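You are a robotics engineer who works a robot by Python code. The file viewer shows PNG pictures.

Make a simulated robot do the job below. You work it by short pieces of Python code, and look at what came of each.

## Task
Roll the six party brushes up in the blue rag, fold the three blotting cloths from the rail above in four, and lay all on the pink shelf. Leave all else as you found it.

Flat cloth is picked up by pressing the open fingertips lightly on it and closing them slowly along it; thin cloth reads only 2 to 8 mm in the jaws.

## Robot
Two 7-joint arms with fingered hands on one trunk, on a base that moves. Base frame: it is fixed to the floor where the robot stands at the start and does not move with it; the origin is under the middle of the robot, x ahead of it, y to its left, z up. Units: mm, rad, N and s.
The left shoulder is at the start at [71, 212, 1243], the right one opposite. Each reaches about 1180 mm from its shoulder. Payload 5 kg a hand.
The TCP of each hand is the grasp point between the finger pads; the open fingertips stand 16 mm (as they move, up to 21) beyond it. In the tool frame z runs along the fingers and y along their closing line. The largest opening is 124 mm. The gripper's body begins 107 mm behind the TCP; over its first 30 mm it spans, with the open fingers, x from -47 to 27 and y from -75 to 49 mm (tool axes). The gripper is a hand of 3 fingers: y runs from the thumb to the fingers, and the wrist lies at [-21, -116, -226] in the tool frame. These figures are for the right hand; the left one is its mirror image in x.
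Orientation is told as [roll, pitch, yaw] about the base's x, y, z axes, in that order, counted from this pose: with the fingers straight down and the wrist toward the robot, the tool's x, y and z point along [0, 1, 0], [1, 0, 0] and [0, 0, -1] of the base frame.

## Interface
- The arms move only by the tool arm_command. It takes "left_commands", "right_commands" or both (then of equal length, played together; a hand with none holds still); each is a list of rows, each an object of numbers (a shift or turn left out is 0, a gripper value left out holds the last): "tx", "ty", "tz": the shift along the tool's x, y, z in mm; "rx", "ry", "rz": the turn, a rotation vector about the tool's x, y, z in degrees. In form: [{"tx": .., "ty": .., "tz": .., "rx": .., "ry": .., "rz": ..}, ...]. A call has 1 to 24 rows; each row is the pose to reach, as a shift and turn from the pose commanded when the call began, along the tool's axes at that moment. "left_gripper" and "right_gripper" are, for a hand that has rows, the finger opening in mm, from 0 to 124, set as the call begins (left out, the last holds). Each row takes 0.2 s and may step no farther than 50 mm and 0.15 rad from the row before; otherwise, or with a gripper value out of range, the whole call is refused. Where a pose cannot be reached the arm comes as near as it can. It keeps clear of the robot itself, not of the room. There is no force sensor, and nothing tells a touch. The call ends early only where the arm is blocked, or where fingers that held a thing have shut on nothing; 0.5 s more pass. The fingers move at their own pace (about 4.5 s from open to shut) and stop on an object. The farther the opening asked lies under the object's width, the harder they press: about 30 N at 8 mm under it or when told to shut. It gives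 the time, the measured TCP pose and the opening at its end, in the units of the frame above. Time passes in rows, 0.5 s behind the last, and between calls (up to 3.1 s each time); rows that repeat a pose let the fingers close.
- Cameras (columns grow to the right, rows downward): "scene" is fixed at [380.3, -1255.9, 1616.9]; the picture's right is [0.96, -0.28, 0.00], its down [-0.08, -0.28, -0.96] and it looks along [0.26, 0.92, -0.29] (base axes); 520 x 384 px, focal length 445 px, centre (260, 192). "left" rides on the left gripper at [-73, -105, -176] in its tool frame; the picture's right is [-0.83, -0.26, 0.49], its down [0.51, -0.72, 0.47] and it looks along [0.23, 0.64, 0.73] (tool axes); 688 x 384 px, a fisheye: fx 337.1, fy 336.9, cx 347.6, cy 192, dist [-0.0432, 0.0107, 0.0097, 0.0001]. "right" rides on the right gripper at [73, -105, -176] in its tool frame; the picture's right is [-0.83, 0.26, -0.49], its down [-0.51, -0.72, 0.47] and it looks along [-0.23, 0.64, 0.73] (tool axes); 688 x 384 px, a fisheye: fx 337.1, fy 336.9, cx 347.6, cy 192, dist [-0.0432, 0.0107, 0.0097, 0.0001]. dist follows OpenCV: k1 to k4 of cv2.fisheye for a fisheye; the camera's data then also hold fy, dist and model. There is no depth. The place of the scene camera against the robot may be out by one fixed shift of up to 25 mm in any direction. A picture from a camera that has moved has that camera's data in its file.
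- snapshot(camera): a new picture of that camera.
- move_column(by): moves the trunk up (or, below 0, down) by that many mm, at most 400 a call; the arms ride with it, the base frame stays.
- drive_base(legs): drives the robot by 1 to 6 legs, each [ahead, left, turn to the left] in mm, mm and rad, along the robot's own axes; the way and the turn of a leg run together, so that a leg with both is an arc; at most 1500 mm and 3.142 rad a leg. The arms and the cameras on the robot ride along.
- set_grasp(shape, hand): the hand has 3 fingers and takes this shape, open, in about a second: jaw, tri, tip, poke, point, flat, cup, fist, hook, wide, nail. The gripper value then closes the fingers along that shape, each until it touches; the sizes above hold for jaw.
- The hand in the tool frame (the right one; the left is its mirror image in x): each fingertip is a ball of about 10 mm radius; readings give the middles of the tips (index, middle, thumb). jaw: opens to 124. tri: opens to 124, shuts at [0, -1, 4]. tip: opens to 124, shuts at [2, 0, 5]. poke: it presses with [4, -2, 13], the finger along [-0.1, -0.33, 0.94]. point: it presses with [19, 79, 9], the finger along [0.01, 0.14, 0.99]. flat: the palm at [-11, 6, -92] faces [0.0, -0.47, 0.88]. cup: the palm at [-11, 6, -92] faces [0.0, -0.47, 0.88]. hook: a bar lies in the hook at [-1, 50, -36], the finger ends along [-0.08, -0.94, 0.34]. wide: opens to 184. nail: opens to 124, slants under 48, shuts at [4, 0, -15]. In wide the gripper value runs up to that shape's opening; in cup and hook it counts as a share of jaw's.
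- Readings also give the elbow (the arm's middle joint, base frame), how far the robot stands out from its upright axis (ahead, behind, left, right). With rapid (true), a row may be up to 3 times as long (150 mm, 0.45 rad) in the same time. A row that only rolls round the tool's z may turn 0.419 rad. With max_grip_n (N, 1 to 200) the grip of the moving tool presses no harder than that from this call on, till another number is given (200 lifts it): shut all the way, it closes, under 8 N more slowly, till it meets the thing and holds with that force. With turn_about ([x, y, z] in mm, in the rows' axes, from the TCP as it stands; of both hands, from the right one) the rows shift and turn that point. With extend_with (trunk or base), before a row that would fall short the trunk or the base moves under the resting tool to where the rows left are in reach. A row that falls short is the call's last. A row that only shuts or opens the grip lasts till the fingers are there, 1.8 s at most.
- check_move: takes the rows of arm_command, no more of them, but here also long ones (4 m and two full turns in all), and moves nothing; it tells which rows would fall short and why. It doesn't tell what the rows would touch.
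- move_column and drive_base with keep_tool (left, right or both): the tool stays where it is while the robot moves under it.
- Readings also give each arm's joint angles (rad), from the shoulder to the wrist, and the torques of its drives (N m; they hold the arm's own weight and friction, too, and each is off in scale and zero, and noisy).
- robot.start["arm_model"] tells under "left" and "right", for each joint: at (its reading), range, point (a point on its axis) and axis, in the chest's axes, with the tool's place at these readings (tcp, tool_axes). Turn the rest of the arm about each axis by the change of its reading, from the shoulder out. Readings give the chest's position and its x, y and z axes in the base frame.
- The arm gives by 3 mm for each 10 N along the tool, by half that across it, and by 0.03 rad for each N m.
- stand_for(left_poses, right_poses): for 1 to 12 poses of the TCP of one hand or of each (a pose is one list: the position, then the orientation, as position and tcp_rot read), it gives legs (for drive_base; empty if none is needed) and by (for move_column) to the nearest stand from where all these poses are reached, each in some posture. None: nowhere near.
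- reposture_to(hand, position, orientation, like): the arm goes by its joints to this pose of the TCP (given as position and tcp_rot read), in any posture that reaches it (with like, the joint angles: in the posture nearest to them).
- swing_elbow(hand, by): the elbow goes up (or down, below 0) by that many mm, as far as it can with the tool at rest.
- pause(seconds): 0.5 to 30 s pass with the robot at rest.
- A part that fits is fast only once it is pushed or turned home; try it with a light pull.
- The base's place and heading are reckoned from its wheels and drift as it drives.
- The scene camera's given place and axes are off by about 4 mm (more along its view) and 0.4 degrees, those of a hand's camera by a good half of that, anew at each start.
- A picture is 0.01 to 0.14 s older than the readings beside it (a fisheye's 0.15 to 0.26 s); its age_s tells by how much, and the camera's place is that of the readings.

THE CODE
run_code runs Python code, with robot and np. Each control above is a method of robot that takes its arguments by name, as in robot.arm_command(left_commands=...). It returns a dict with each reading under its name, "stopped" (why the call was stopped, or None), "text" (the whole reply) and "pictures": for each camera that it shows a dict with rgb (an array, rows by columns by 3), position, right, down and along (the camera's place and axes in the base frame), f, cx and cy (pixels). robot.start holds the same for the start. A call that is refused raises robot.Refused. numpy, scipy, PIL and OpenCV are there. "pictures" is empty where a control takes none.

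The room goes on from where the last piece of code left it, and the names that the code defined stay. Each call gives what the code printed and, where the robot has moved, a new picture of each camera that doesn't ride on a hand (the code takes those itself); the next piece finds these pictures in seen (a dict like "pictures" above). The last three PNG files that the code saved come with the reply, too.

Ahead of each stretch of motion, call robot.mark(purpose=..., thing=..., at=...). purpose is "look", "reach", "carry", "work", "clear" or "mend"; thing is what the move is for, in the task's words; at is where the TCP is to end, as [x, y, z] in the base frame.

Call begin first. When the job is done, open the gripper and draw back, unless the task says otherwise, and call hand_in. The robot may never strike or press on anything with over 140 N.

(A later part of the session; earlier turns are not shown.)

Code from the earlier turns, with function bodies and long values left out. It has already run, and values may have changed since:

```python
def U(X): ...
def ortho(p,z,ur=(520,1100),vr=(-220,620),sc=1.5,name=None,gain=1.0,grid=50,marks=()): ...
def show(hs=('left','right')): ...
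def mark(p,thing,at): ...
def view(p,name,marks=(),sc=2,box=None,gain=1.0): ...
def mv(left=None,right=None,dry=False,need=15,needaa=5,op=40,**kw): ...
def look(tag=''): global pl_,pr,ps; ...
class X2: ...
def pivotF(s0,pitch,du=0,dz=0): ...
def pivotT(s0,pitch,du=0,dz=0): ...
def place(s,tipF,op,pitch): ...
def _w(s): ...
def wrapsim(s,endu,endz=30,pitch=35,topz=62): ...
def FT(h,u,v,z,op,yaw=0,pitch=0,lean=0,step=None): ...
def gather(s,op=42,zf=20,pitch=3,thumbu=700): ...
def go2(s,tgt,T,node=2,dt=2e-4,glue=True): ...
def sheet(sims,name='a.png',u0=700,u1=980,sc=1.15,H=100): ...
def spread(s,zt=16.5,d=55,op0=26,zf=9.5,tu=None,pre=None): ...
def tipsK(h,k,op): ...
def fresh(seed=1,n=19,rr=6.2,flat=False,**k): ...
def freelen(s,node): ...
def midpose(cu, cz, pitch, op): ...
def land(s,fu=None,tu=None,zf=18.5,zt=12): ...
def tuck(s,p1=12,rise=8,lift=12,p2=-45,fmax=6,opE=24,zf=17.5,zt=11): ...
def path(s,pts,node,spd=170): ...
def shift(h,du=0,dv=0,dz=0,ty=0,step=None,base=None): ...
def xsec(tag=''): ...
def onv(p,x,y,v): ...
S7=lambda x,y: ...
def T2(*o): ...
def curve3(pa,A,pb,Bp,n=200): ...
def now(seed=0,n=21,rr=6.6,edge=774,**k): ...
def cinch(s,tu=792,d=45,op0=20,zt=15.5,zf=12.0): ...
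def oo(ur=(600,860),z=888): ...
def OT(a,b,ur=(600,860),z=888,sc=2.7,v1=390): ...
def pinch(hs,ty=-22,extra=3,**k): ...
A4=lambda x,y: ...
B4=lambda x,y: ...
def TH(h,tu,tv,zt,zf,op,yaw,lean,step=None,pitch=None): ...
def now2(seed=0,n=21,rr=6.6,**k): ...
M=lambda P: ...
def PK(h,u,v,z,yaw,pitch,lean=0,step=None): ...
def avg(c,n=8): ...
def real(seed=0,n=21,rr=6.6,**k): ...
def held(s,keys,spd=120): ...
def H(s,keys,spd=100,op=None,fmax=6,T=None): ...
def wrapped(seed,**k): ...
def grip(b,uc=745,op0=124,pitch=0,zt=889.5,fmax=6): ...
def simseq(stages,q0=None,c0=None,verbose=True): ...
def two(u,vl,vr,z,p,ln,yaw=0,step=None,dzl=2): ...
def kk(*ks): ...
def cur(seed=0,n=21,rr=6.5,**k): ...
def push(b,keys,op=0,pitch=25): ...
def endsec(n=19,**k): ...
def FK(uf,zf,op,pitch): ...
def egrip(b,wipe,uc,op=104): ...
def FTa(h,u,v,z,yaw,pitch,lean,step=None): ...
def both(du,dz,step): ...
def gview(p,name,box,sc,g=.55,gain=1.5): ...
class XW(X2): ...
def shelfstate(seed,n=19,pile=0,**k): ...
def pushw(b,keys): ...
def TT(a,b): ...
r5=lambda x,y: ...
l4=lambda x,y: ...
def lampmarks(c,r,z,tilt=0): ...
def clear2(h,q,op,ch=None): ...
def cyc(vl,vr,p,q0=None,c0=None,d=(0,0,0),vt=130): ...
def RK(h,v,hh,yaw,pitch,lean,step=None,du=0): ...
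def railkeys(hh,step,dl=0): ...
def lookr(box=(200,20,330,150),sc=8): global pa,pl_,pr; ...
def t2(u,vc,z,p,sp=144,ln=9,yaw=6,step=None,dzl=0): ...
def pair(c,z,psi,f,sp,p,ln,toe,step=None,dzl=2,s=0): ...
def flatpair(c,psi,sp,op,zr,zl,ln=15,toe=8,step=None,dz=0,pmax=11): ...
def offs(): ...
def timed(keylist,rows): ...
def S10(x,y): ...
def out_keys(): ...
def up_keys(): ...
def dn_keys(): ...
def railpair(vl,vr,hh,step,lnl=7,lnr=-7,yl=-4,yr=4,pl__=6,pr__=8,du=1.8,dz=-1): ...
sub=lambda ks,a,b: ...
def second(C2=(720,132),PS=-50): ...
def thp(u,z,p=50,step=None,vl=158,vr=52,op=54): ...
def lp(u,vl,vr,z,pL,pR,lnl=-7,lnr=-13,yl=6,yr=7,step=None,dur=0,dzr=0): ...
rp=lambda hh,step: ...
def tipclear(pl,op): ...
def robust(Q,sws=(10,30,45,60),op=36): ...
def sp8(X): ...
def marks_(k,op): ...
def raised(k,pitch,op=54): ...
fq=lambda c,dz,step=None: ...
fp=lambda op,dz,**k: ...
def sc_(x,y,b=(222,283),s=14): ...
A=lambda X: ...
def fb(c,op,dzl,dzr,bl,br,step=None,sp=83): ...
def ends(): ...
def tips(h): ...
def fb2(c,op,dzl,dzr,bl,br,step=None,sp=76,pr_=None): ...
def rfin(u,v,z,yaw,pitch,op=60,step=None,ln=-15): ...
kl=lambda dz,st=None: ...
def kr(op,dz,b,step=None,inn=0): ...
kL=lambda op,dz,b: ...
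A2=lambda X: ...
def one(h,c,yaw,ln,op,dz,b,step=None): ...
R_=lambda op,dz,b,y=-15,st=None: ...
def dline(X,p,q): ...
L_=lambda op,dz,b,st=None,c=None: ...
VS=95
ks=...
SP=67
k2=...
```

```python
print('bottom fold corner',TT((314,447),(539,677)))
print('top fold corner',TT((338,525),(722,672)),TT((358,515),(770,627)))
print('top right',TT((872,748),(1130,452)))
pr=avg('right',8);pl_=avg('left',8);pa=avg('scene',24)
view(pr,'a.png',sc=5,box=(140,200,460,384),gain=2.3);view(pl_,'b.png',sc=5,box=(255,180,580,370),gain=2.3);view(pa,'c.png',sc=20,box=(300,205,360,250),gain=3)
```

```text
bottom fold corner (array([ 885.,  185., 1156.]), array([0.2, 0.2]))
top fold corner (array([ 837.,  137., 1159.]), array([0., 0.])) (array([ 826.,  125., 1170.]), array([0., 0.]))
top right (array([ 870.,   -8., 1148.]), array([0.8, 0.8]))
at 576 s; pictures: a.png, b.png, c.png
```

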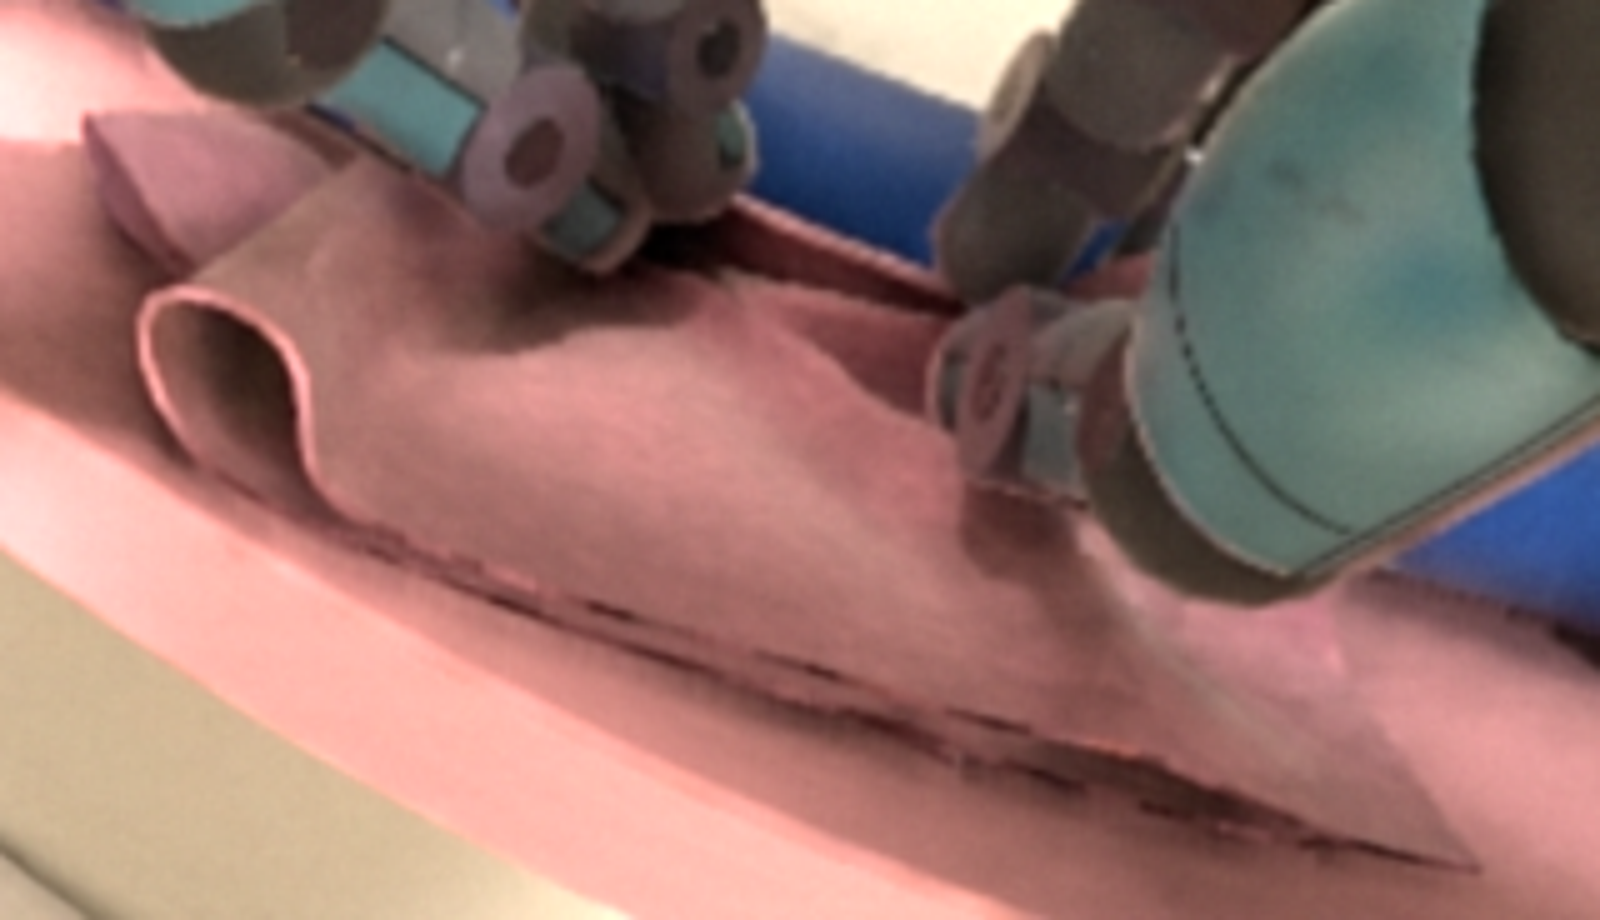

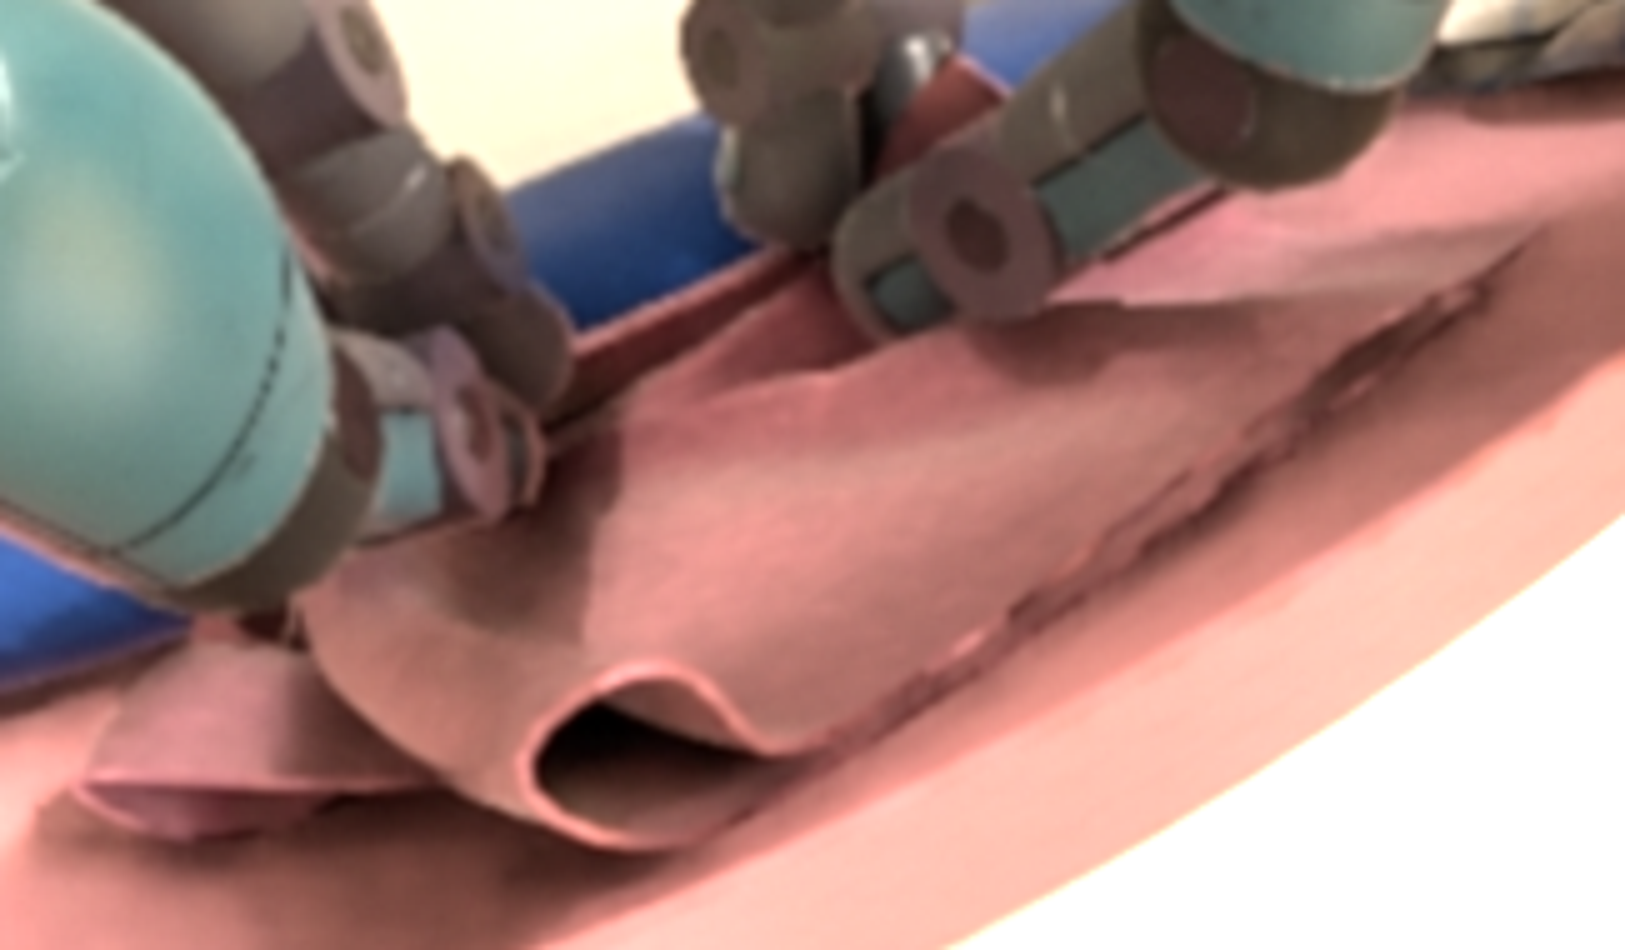

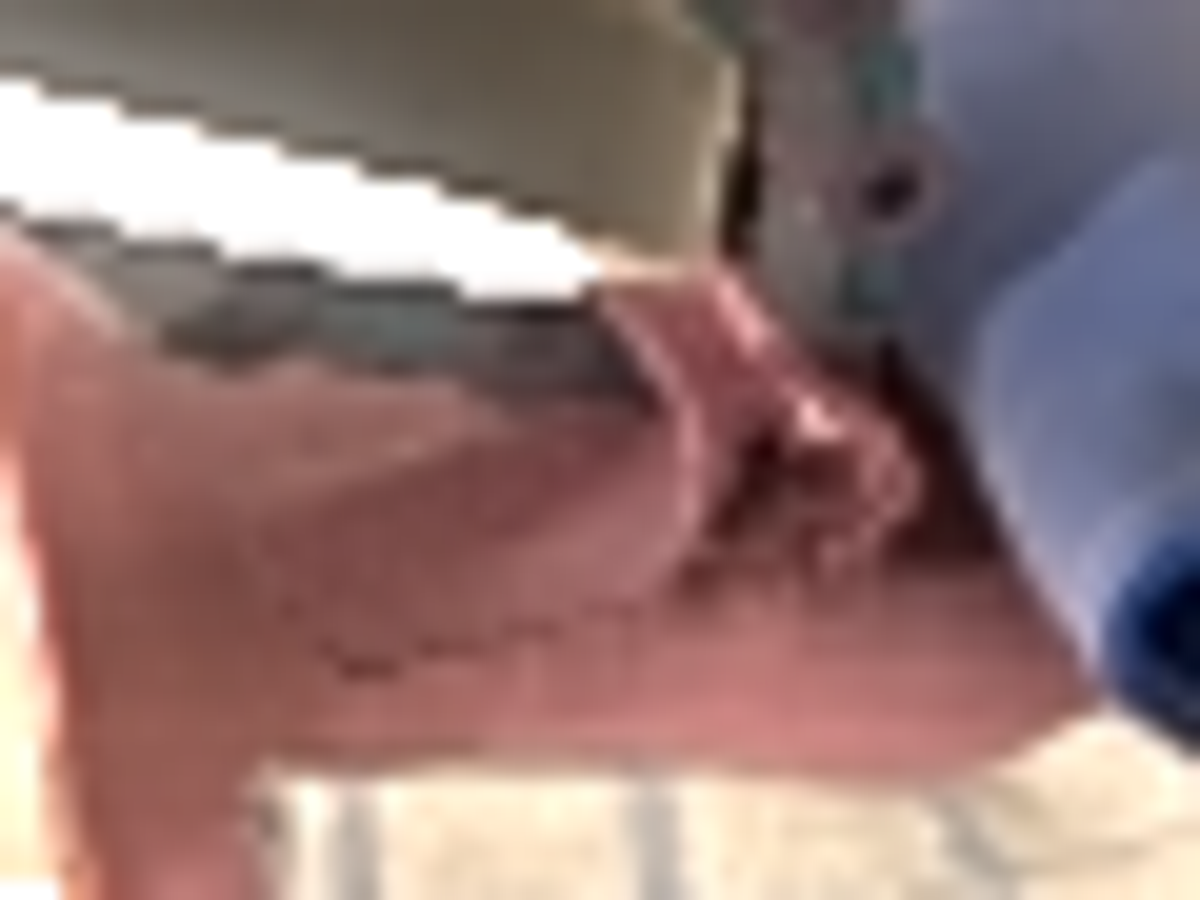

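```python
SP=66
h1=kk(pair((895,VS),1212,0,0,SP,44,16,8.5,16),pair((850,VS),1244,0,0,SP,34,17,8,22),pair((785,VS),1232,0,0,SP,24,18.5,7,24),pair((768,VS),1200,0,0,SP,18,19,7,20))
h2_=kk(pair((830,VS),1194,0,0,SP,16,19,7,20),pair((885,VS),1184,0,0,SP,14,19,7,16),pair((915,VS),1174,0,0,SP,12,19,7,12))
h3=kk(pair((921,VS),1184,0,0,SP,14,19,7,2.6),pair((924,VS),1212,0,0,SP,22,19,7,9),pair((850,VS),1232,0,0,SP+14,42,16,9,26))
simseq([(h1,10,(0,0,0)),(h2_,10,(0,0,0)),(h3,36,(0,0,0))]);pl,Q=mv(**h1,op=10,dry=True);robust(Q['left'],(33,45),10)
```

```text
left 11 (39, 'thumb', 'shelf', 0) marg (0.62, 2) sw 37 err 0 [ 1.63  0.32 -0.55  1.45  0.86 -1.29  0.41]
   right 11 (37, 'thumb', 'shelf', 0) marg (0.42, 1) sw 114 err 0 [ 2.54  0.58 -2.05  1.61  1.09 -0.68  1.5 ]
   arms (25, 'cam', 'cam')
   left 11 (62, 'palm', 'roll', 10) marg (0.47, 2) sw 33 err 0 [ 1.91  0.07 -0.57  0.63  0.93 -1.1   0.06]
   right 11 (45, 'fore', 'lamp', 6) marg (0.43, 1) sw 111 err 0 [ 2.34  0.37 -1.95  0.97  1.62 -0.64  0.83]
   arms (21, 'cam', 'cam')
   left 13 (57, 'wrist', 'rail', 6) marg (0.47, 2) sw 33 err 0 [ 1.58  0.28 -0.51  1.35  0.79 -0.83  0.19]
   right 13 (41, 'fore', 'lamp', 10) marg (0.52, 3) sw 105 err 0 [ 2.34  0.62 -1.88  1.54  0.37 -0.65  1.76]
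   arms (22, 'cam', 'cam')
 vet 12 rows {'left': ((37, 'thumb', 'shelf', 0), 'marg', (0.61, 2), 'sw', 37, 'err', 0), 'right': ((35, 'thumb', 'shelf', 0), 'marg', (0.42, 1), 'sw', 114, 'err', 0)} arms (25, 'cam', 'cam', 10)
 check: every row is in reach
left fingertips at the last pose, as now bent (base frame): [[771.0, -115.0, 1201.0], [785.0, -95.0, 1194.0], [767.0, -102.0, 1196.0]]
right fingertips at the last pose, as now bent (base frame): [[764.0, -161.0, 1202.0], [762.0, -183.0, 1194.0], [745.0, -165.0, 1195.0]]
33 [37, 49, 64, 79, 96, 101, 96, 94, 96, 106, 115, 110]
45 [37, 49, 64, 79, 96, 98, 93, 94, 88, 86, 85, 85]
at 576 s; pictures: scene
```

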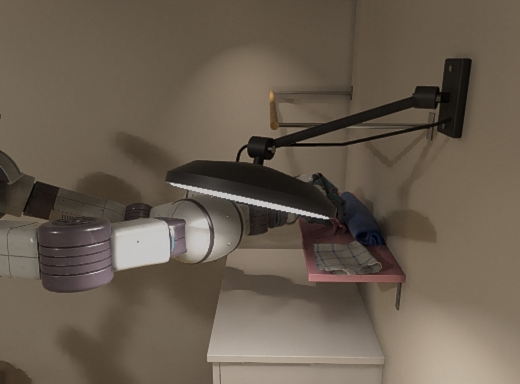

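```python
import inspect
show()
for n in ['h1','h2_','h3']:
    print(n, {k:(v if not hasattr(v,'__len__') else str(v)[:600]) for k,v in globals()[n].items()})
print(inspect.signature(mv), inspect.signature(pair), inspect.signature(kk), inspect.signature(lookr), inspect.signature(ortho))
lookr((280,170,410,290),8)
```

```text
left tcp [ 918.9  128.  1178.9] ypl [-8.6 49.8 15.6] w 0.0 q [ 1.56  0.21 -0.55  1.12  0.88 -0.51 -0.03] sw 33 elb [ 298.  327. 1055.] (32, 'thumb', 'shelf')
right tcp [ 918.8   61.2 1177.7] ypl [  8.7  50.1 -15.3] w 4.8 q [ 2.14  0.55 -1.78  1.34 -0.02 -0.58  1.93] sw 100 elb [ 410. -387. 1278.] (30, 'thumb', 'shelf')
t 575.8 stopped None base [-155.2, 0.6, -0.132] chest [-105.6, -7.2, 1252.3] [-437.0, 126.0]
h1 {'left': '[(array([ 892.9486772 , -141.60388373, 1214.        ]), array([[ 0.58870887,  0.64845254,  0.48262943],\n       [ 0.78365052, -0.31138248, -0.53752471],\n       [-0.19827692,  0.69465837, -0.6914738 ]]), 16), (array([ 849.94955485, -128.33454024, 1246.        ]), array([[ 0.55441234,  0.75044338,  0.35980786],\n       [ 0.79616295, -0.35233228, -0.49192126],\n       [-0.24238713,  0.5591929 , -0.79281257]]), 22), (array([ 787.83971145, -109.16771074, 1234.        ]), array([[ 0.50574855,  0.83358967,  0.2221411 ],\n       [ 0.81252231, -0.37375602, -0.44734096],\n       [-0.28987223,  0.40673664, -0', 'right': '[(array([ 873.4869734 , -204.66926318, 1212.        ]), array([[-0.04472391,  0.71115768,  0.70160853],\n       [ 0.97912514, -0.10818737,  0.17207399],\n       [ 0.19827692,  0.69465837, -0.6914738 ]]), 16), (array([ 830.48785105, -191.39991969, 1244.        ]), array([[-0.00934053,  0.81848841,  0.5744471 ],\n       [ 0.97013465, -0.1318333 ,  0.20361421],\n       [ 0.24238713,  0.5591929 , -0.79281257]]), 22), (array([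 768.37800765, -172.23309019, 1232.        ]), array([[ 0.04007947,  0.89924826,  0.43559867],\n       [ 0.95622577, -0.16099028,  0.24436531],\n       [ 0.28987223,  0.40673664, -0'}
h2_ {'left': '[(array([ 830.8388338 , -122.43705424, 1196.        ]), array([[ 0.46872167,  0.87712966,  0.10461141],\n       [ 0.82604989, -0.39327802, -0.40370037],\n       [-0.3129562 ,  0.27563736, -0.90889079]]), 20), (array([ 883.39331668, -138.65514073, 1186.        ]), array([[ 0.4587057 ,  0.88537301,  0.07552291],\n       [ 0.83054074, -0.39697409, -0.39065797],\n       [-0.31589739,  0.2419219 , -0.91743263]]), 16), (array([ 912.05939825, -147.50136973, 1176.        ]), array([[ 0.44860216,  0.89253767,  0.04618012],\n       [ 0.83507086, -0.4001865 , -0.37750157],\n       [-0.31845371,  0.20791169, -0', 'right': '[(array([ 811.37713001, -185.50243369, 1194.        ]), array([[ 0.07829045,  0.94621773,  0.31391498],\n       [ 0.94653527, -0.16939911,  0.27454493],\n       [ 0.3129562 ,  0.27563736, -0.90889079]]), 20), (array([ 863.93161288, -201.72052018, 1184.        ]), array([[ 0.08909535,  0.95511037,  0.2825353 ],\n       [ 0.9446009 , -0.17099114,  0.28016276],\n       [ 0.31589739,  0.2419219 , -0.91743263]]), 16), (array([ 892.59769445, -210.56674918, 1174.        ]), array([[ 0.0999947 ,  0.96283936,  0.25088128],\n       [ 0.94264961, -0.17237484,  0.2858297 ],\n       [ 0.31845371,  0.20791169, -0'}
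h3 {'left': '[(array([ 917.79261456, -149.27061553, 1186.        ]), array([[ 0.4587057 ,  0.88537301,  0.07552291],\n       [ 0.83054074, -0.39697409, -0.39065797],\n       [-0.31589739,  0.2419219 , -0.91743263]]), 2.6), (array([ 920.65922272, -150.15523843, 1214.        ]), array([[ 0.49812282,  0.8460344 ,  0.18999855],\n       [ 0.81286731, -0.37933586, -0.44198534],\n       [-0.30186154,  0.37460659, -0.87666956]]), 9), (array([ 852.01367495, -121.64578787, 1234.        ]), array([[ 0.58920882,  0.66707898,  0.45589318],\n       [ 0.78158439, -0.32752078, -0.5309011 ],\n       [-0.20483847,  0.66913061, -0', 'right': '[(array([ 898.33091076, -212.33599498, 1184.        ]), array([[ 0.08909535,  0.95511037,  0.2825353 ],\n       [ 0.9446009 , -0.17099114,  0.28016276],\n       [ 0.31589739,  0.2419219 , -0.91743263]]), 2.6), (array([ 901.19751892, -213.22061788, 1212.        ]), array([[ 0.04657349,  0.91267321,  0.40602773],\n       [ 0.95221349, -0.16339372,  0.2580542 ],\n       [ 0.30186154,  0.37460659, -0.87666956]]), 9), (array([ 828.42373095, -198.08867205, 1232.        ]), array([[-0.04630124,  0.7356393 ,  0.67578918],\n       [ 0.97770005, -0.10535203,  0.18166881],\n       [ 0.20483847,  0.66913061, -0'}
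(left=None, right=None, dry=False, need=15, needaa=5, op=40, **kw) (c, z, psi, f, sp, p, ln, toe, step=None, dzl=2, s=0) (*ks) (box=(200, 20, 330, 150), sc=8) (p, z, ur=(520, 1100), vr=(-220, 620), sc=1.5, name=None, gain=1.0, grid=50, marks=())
at 576 s; pictures: a.png, b.png, c.png
```

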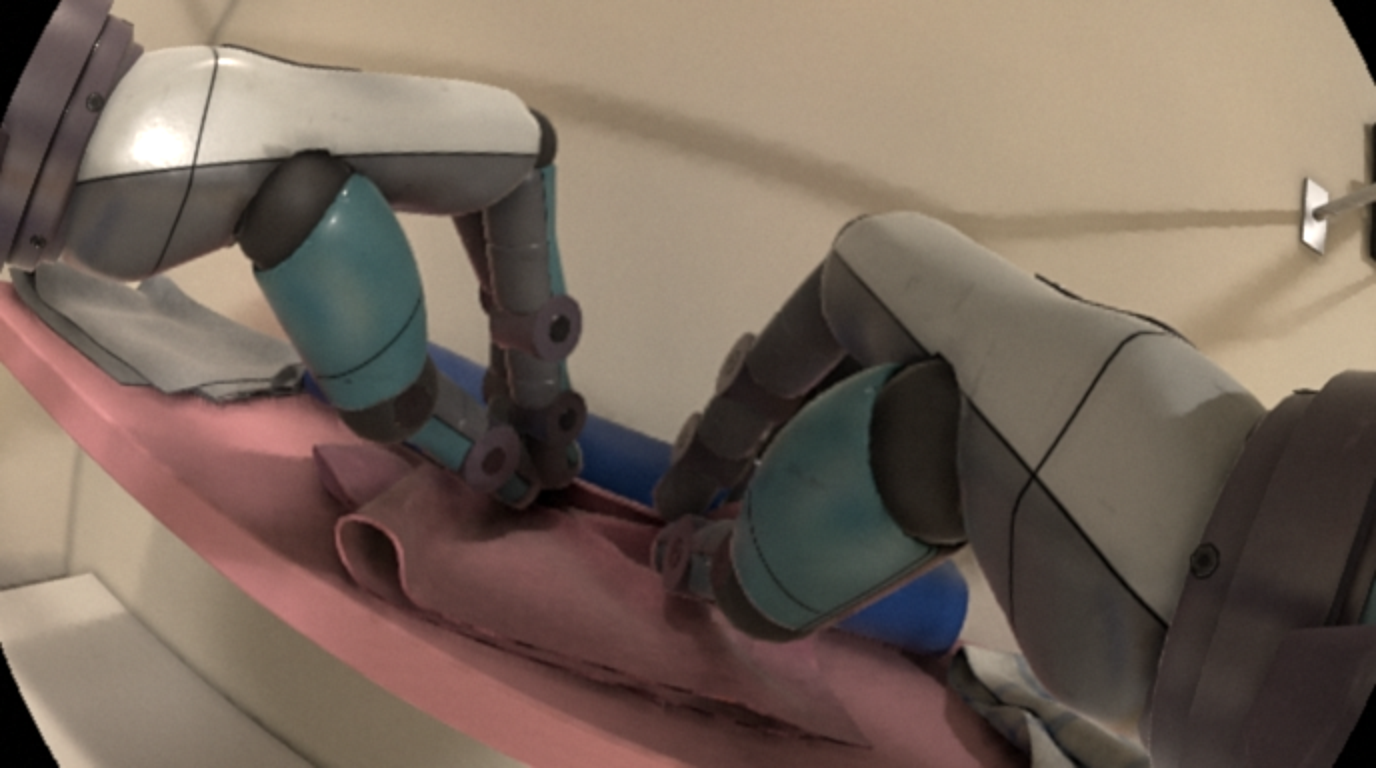

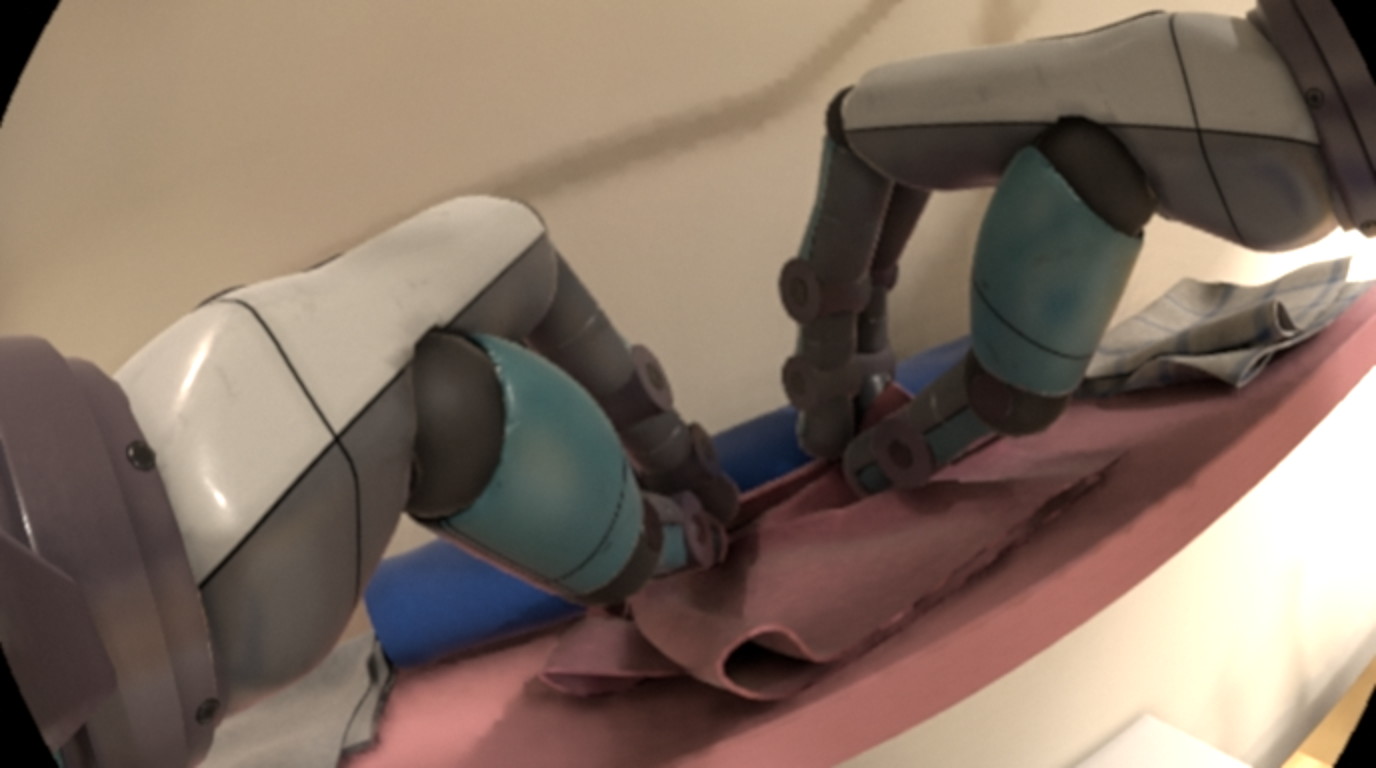

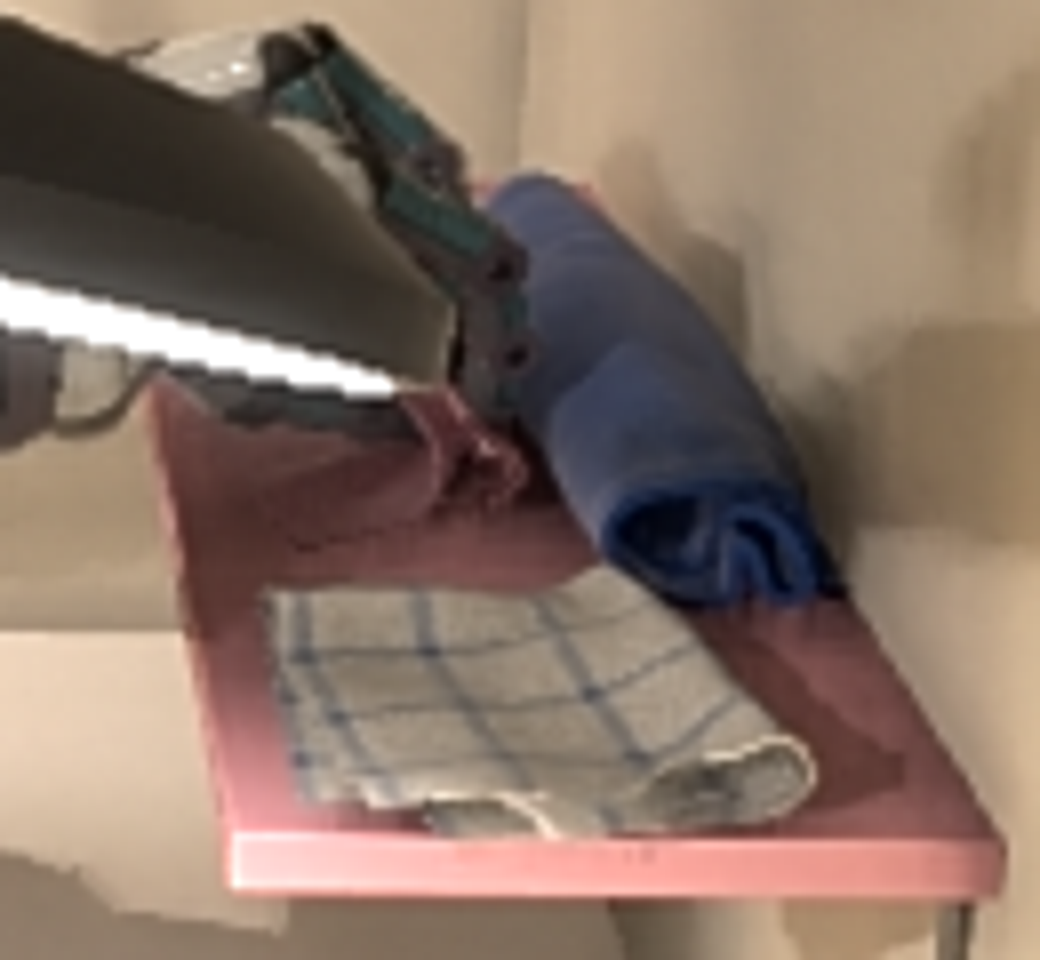

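```python
mark('mend','pink blotting cloth',(768,95,1200))
mv(**h1,op=10)
show()
lookr((240,150,410,310),6)
```

```text
vet 12 rows {'left': ((37, 'thumb', 'shelf', 0), 'marg', (0.61, 2), 'sw', 37, 'err', 0), 'right': ((35, 'thumb', 'shelf', 0), 'marg', (0.42, 1), 'sw', 114, 'err', 0)} arms (25, 'cam', 'cam', 10)
left tcp [ 769.2  127.6 1201.4] ypl [-7.  17.8 18.8] w 0.0 q [ 1.63  0.32 -0.55  1.45  0.86 -1.29  0.41] sw 37 elb [ 289.  378. 1088.] (109, 'knuckle', 'shelf')
right tcp [ 768.5   61.3 1199.8] ypl [  7.   17.8 -19. ] w 5.0 q [ 2.53  0.59 -2.04  1.6   1.09 -0.69  1.49] sw 113 elb [ 363. -417. 1425.] (96, 'wrist', 'rail')
t 578.8 stopped None base [-155.2, 0.5, -0.132] chest [-105.7, -7.4, 1252.4] [-437.0, 126.0]
at 579 s; pictures: scene, a.png, b.png, c.png
```

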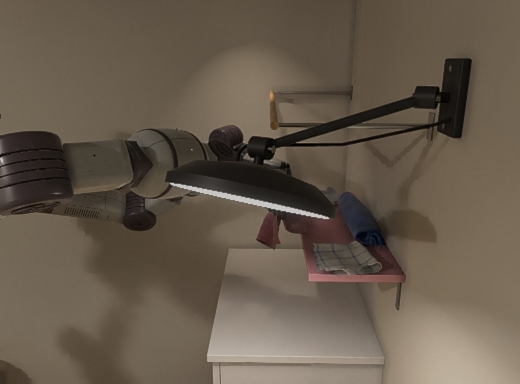

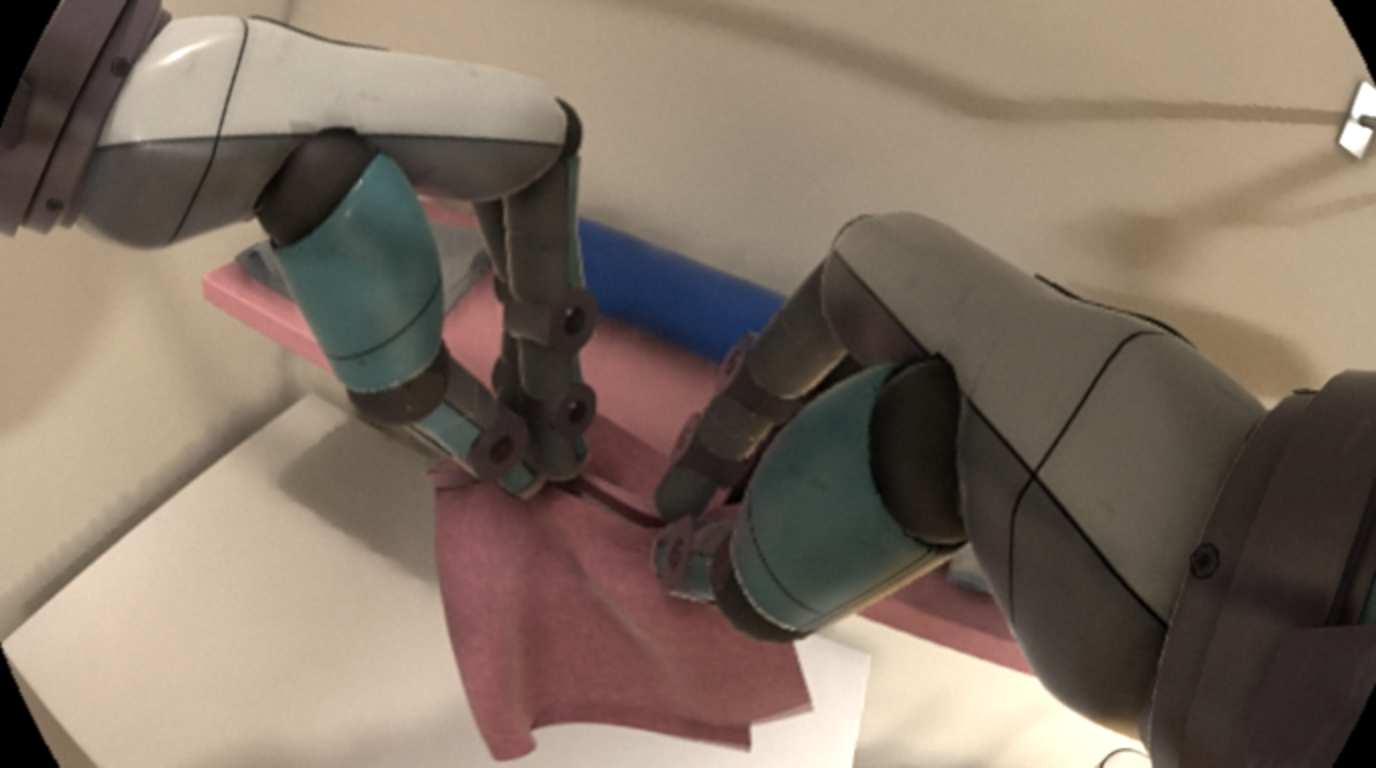

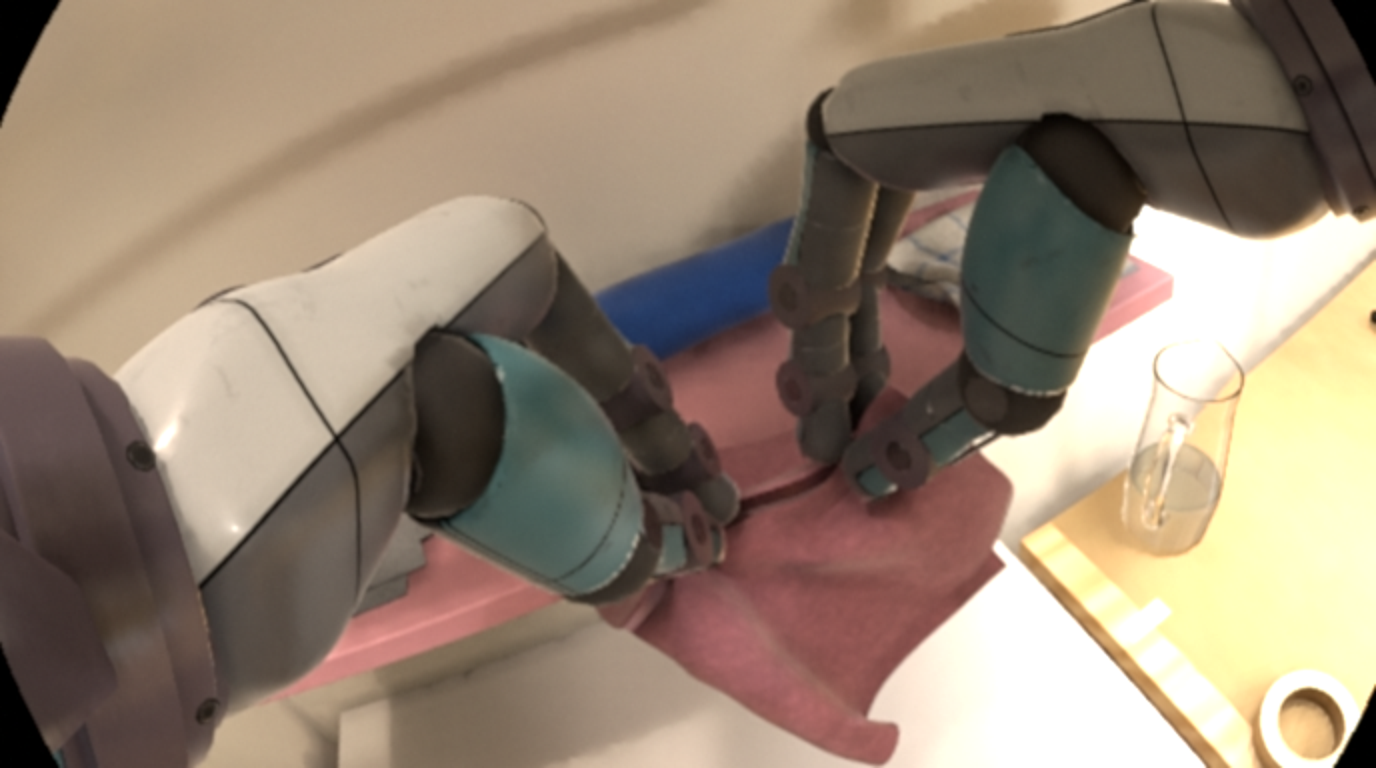

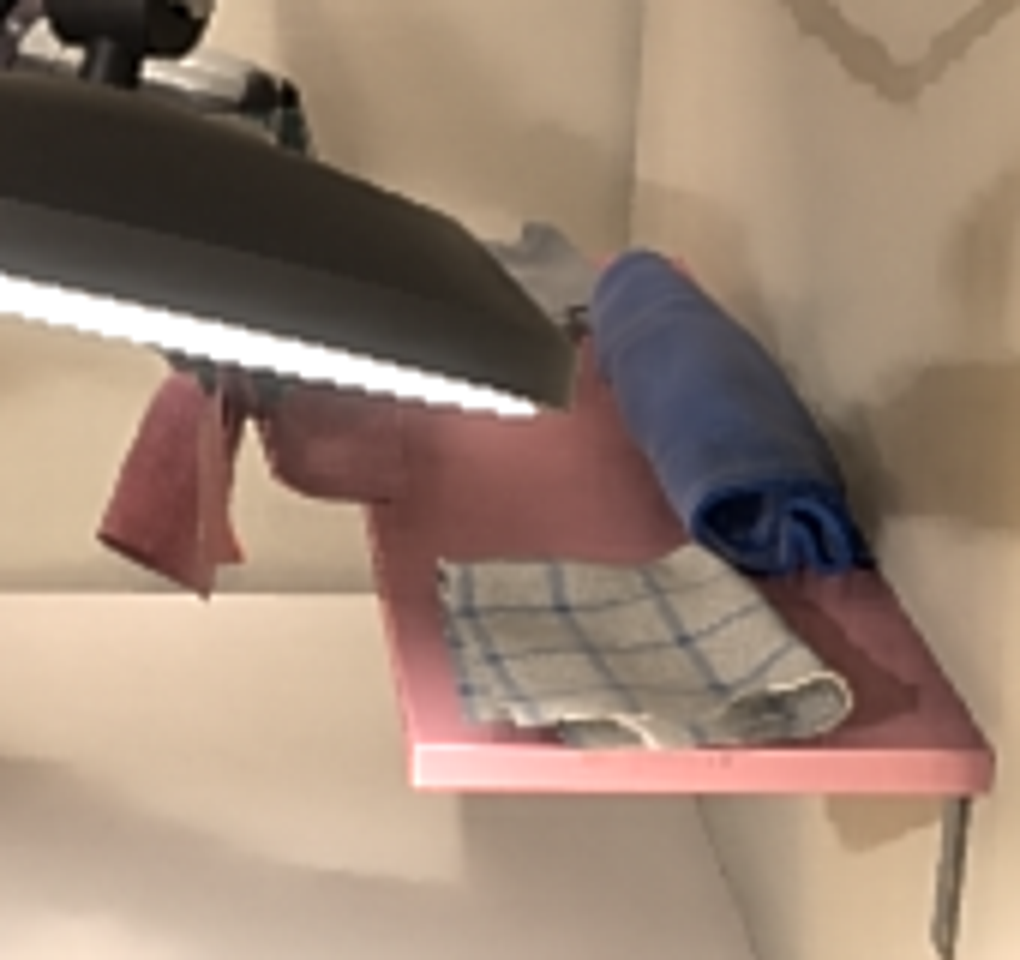

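```python
hx=kk(pair((728,95),1192,0,0,66,16,19.5,6.5,step=14))
mv(**hx,op=10,dry=True)
```

```text
 vet 5 rows {'left': ((96, 'elbow', 'leftwall', 4), 'marg', (0.65, 6), 'sw', 37, 'err', 0), 'right': ((71, 'fore', 'lamp', 0), 'marg', (0.42, 1), 'sw', 113, 'err', 0)} arms (25, 'cam', 'cam', 0)
 check: every row is in reach
left fingertips at the last pose, as now bent (base frame): [[733.0, -103.0, 1193.0], [747.0, -83.0, 1185.0], [729.0, -90.0, 1189.0]]
right fingertips at the last pose, as now bent (base frame): [[725.0, -149.0, 1193.0], [724.0, -171.0, 1186.0], [707.0, -153.0, 1188.0]]
at 579 s; pictures: scene
```

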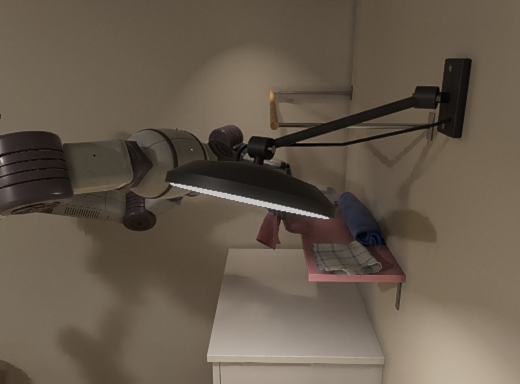

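```python
mark('mend','pink blotting cloth',(728,95,1192))
mv(**hx,op=10)
show()
lookr((220,150,390,310),6)
```

```text
vet 5 rows {'left': ((96, 'elbow', 'leftwall', 4), 'marg', (0.65, 6), 'sw', 37, 'err', 0), 'right': ((71, 'fore', 'lamp', 0), 'marg', (0.42, 1), 'sw', 113, 'err', 0)} arms (25, 'cam', 'cam', 0)
left tcp [ 728.9  127.9 1193.1] ypl [-6.6 16.  19.6] w 0.0 q [ 1.58  0.36 -0.54  1.57  0.87 -1.35  0.48] sw 37 elb [ 273.  393. 1069.] (97, 'elbow', 'leftwall')
right tcp [ 729.4   61.3 1191.6] ypl [  6.3  15.9 -19.4] w 5.0 q [ 2.56  0.61 -2.05  1.71  1.08 -0.74  1.57] sw 114 elb [ 354. -430. 1431.] (117, 'knuckle', 'shelf')
t 580.9 stopped None base [-155.2, 0.5, -0.132] chest [-105.5, -7.0, 1251.6] [-437.0, 126.0]
at 582 s; pictures: scene, a.png, b.png, c.png
```

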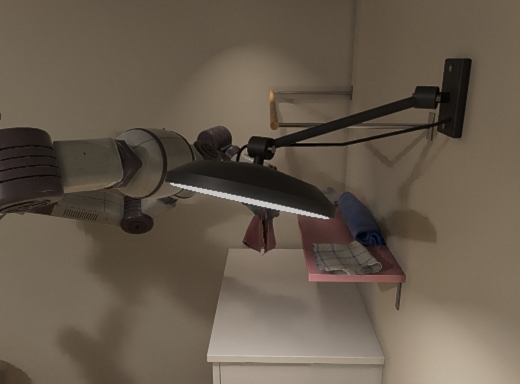

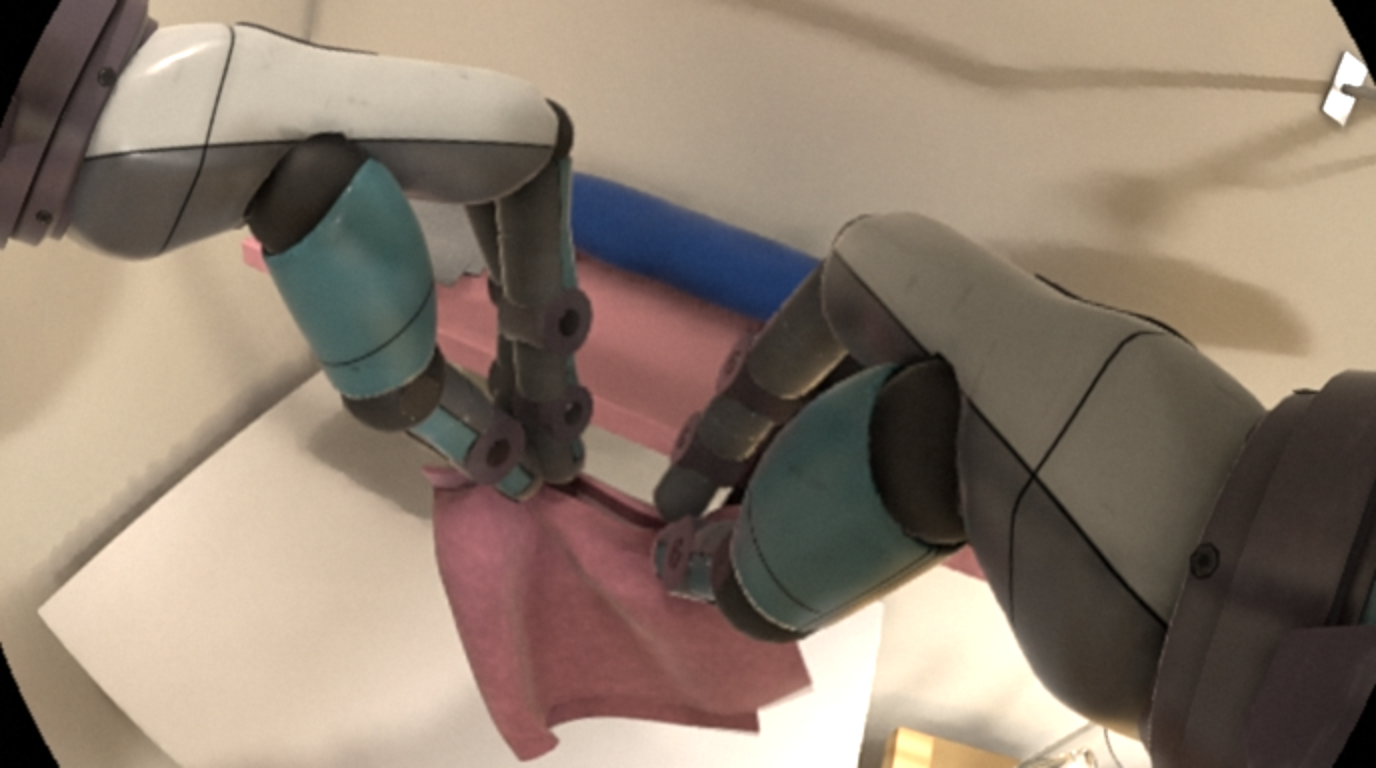

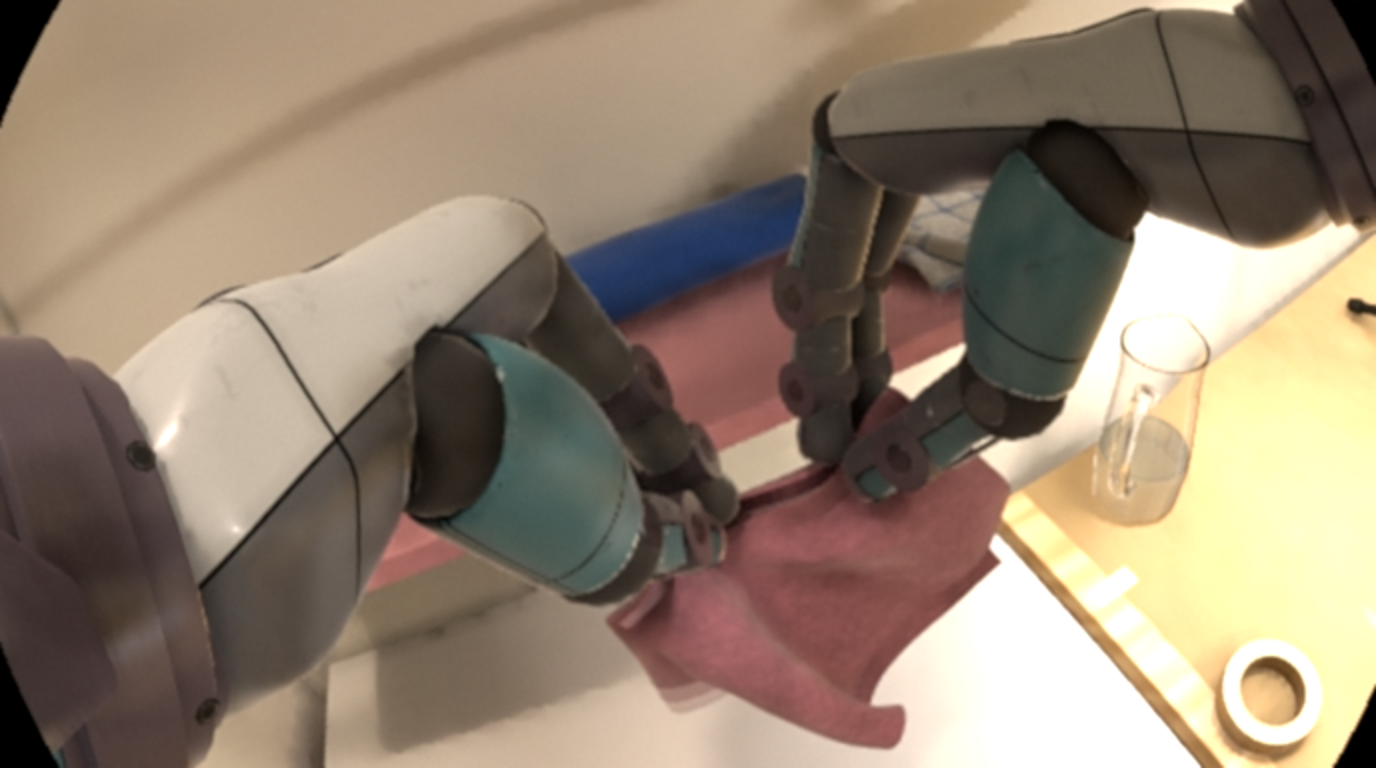

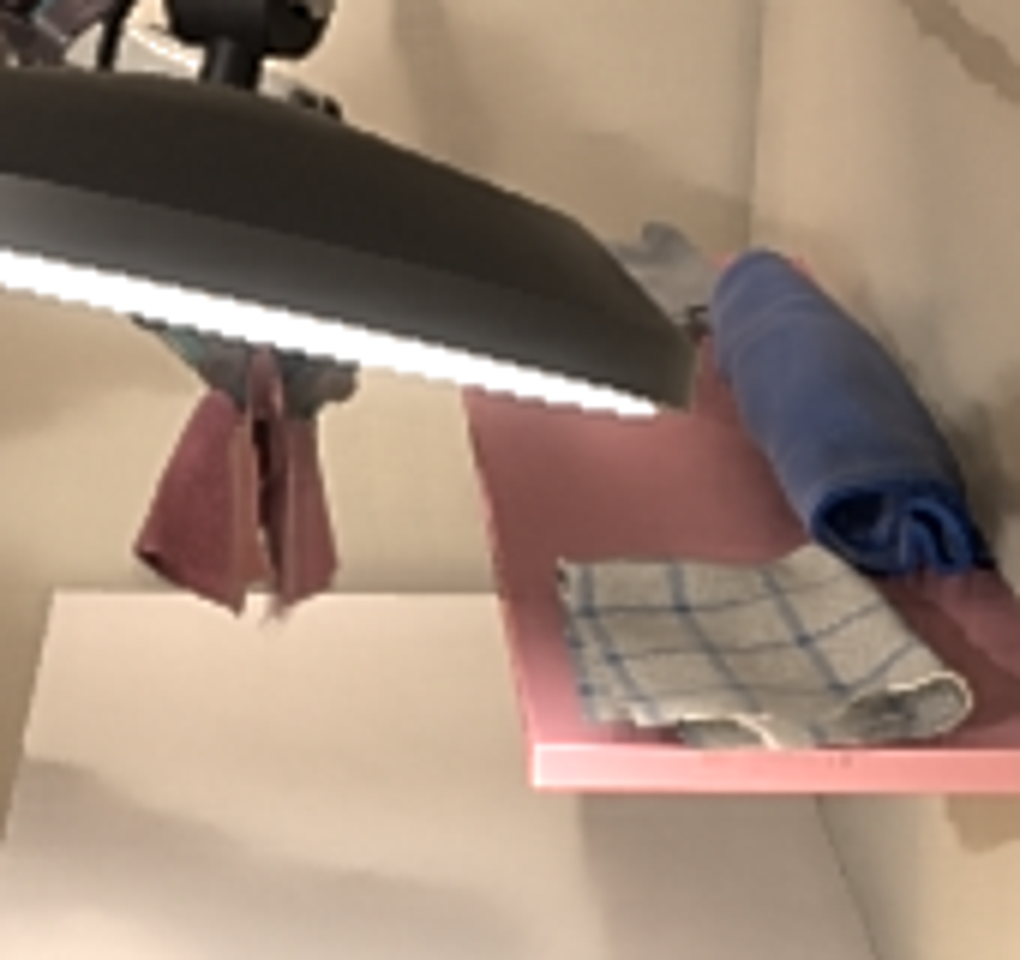

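```python
for a,b in [((525,758),(890,745)),((758,730),(1000,562)),((810,688),(1010,490)),((425,468),(608,622))]:
    print(TT(a,b))
for k in h2_['left']: print(np.round(U(k[0])),k[2])
mark('carry','pink blotting cloth',(915,95,1174))
mv(**h2_,op=10)
show()
lookr((280,170,410,290),8)
```

```text
(array([ 673.,   88., 1078.]), array([1.9, 1.9]))
(array([ 718.,    6., 1098.]), array([3.6, 3.6]))
(array([ 726.,   -2., 1133.]), array([2.5, 2.5]))
(array([ 729.,  168., 1158.]), array([0.6, 0.6]))
[ 830.  128. 1196.] 20
[ 885.  128. 1186.] 16
[ 915.  128. 1176.] 12
 vet 13 rows {'left': ((62, 'palm', 'roll', 12), 'marg', (0.47, 2), 'sw', 33, 'err', 0), 'right': ((44, 'fore', 'lamp', 9), 'marg', (0.41, 1), 'sw', 111, 'err', 0)} arms (21, 'cam', 'cam', 12)
left tcp [ 915.4  128.  1175.2] ypl [-7.  11.8 19. ] w 0.0 q [ 1.91  0.06 -0.56  0.62  0.92 -1.1   0.06] sw 32 elb [ 354.  265. 1212.] (29, 'knuckle', 'roll')
right tcp [ 915.5   61.7 1174.1] ypl [  7.1  12.3 -19. ] w 5.0 q [ 2.33  0.38 -1.93  0.97  1.6  -0.65  0.83] sw 110 elb [ 414. -312. 1361.] (26, 'knuckle', 'roll')
t 585.7 stopped None base [-155.2, 0.5, -0.132] chest [-106.0, -6.8, 1251.7] [-437.0, 126.0]
at 586 s; pictures: scene, a.png, b.png, c.png
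```

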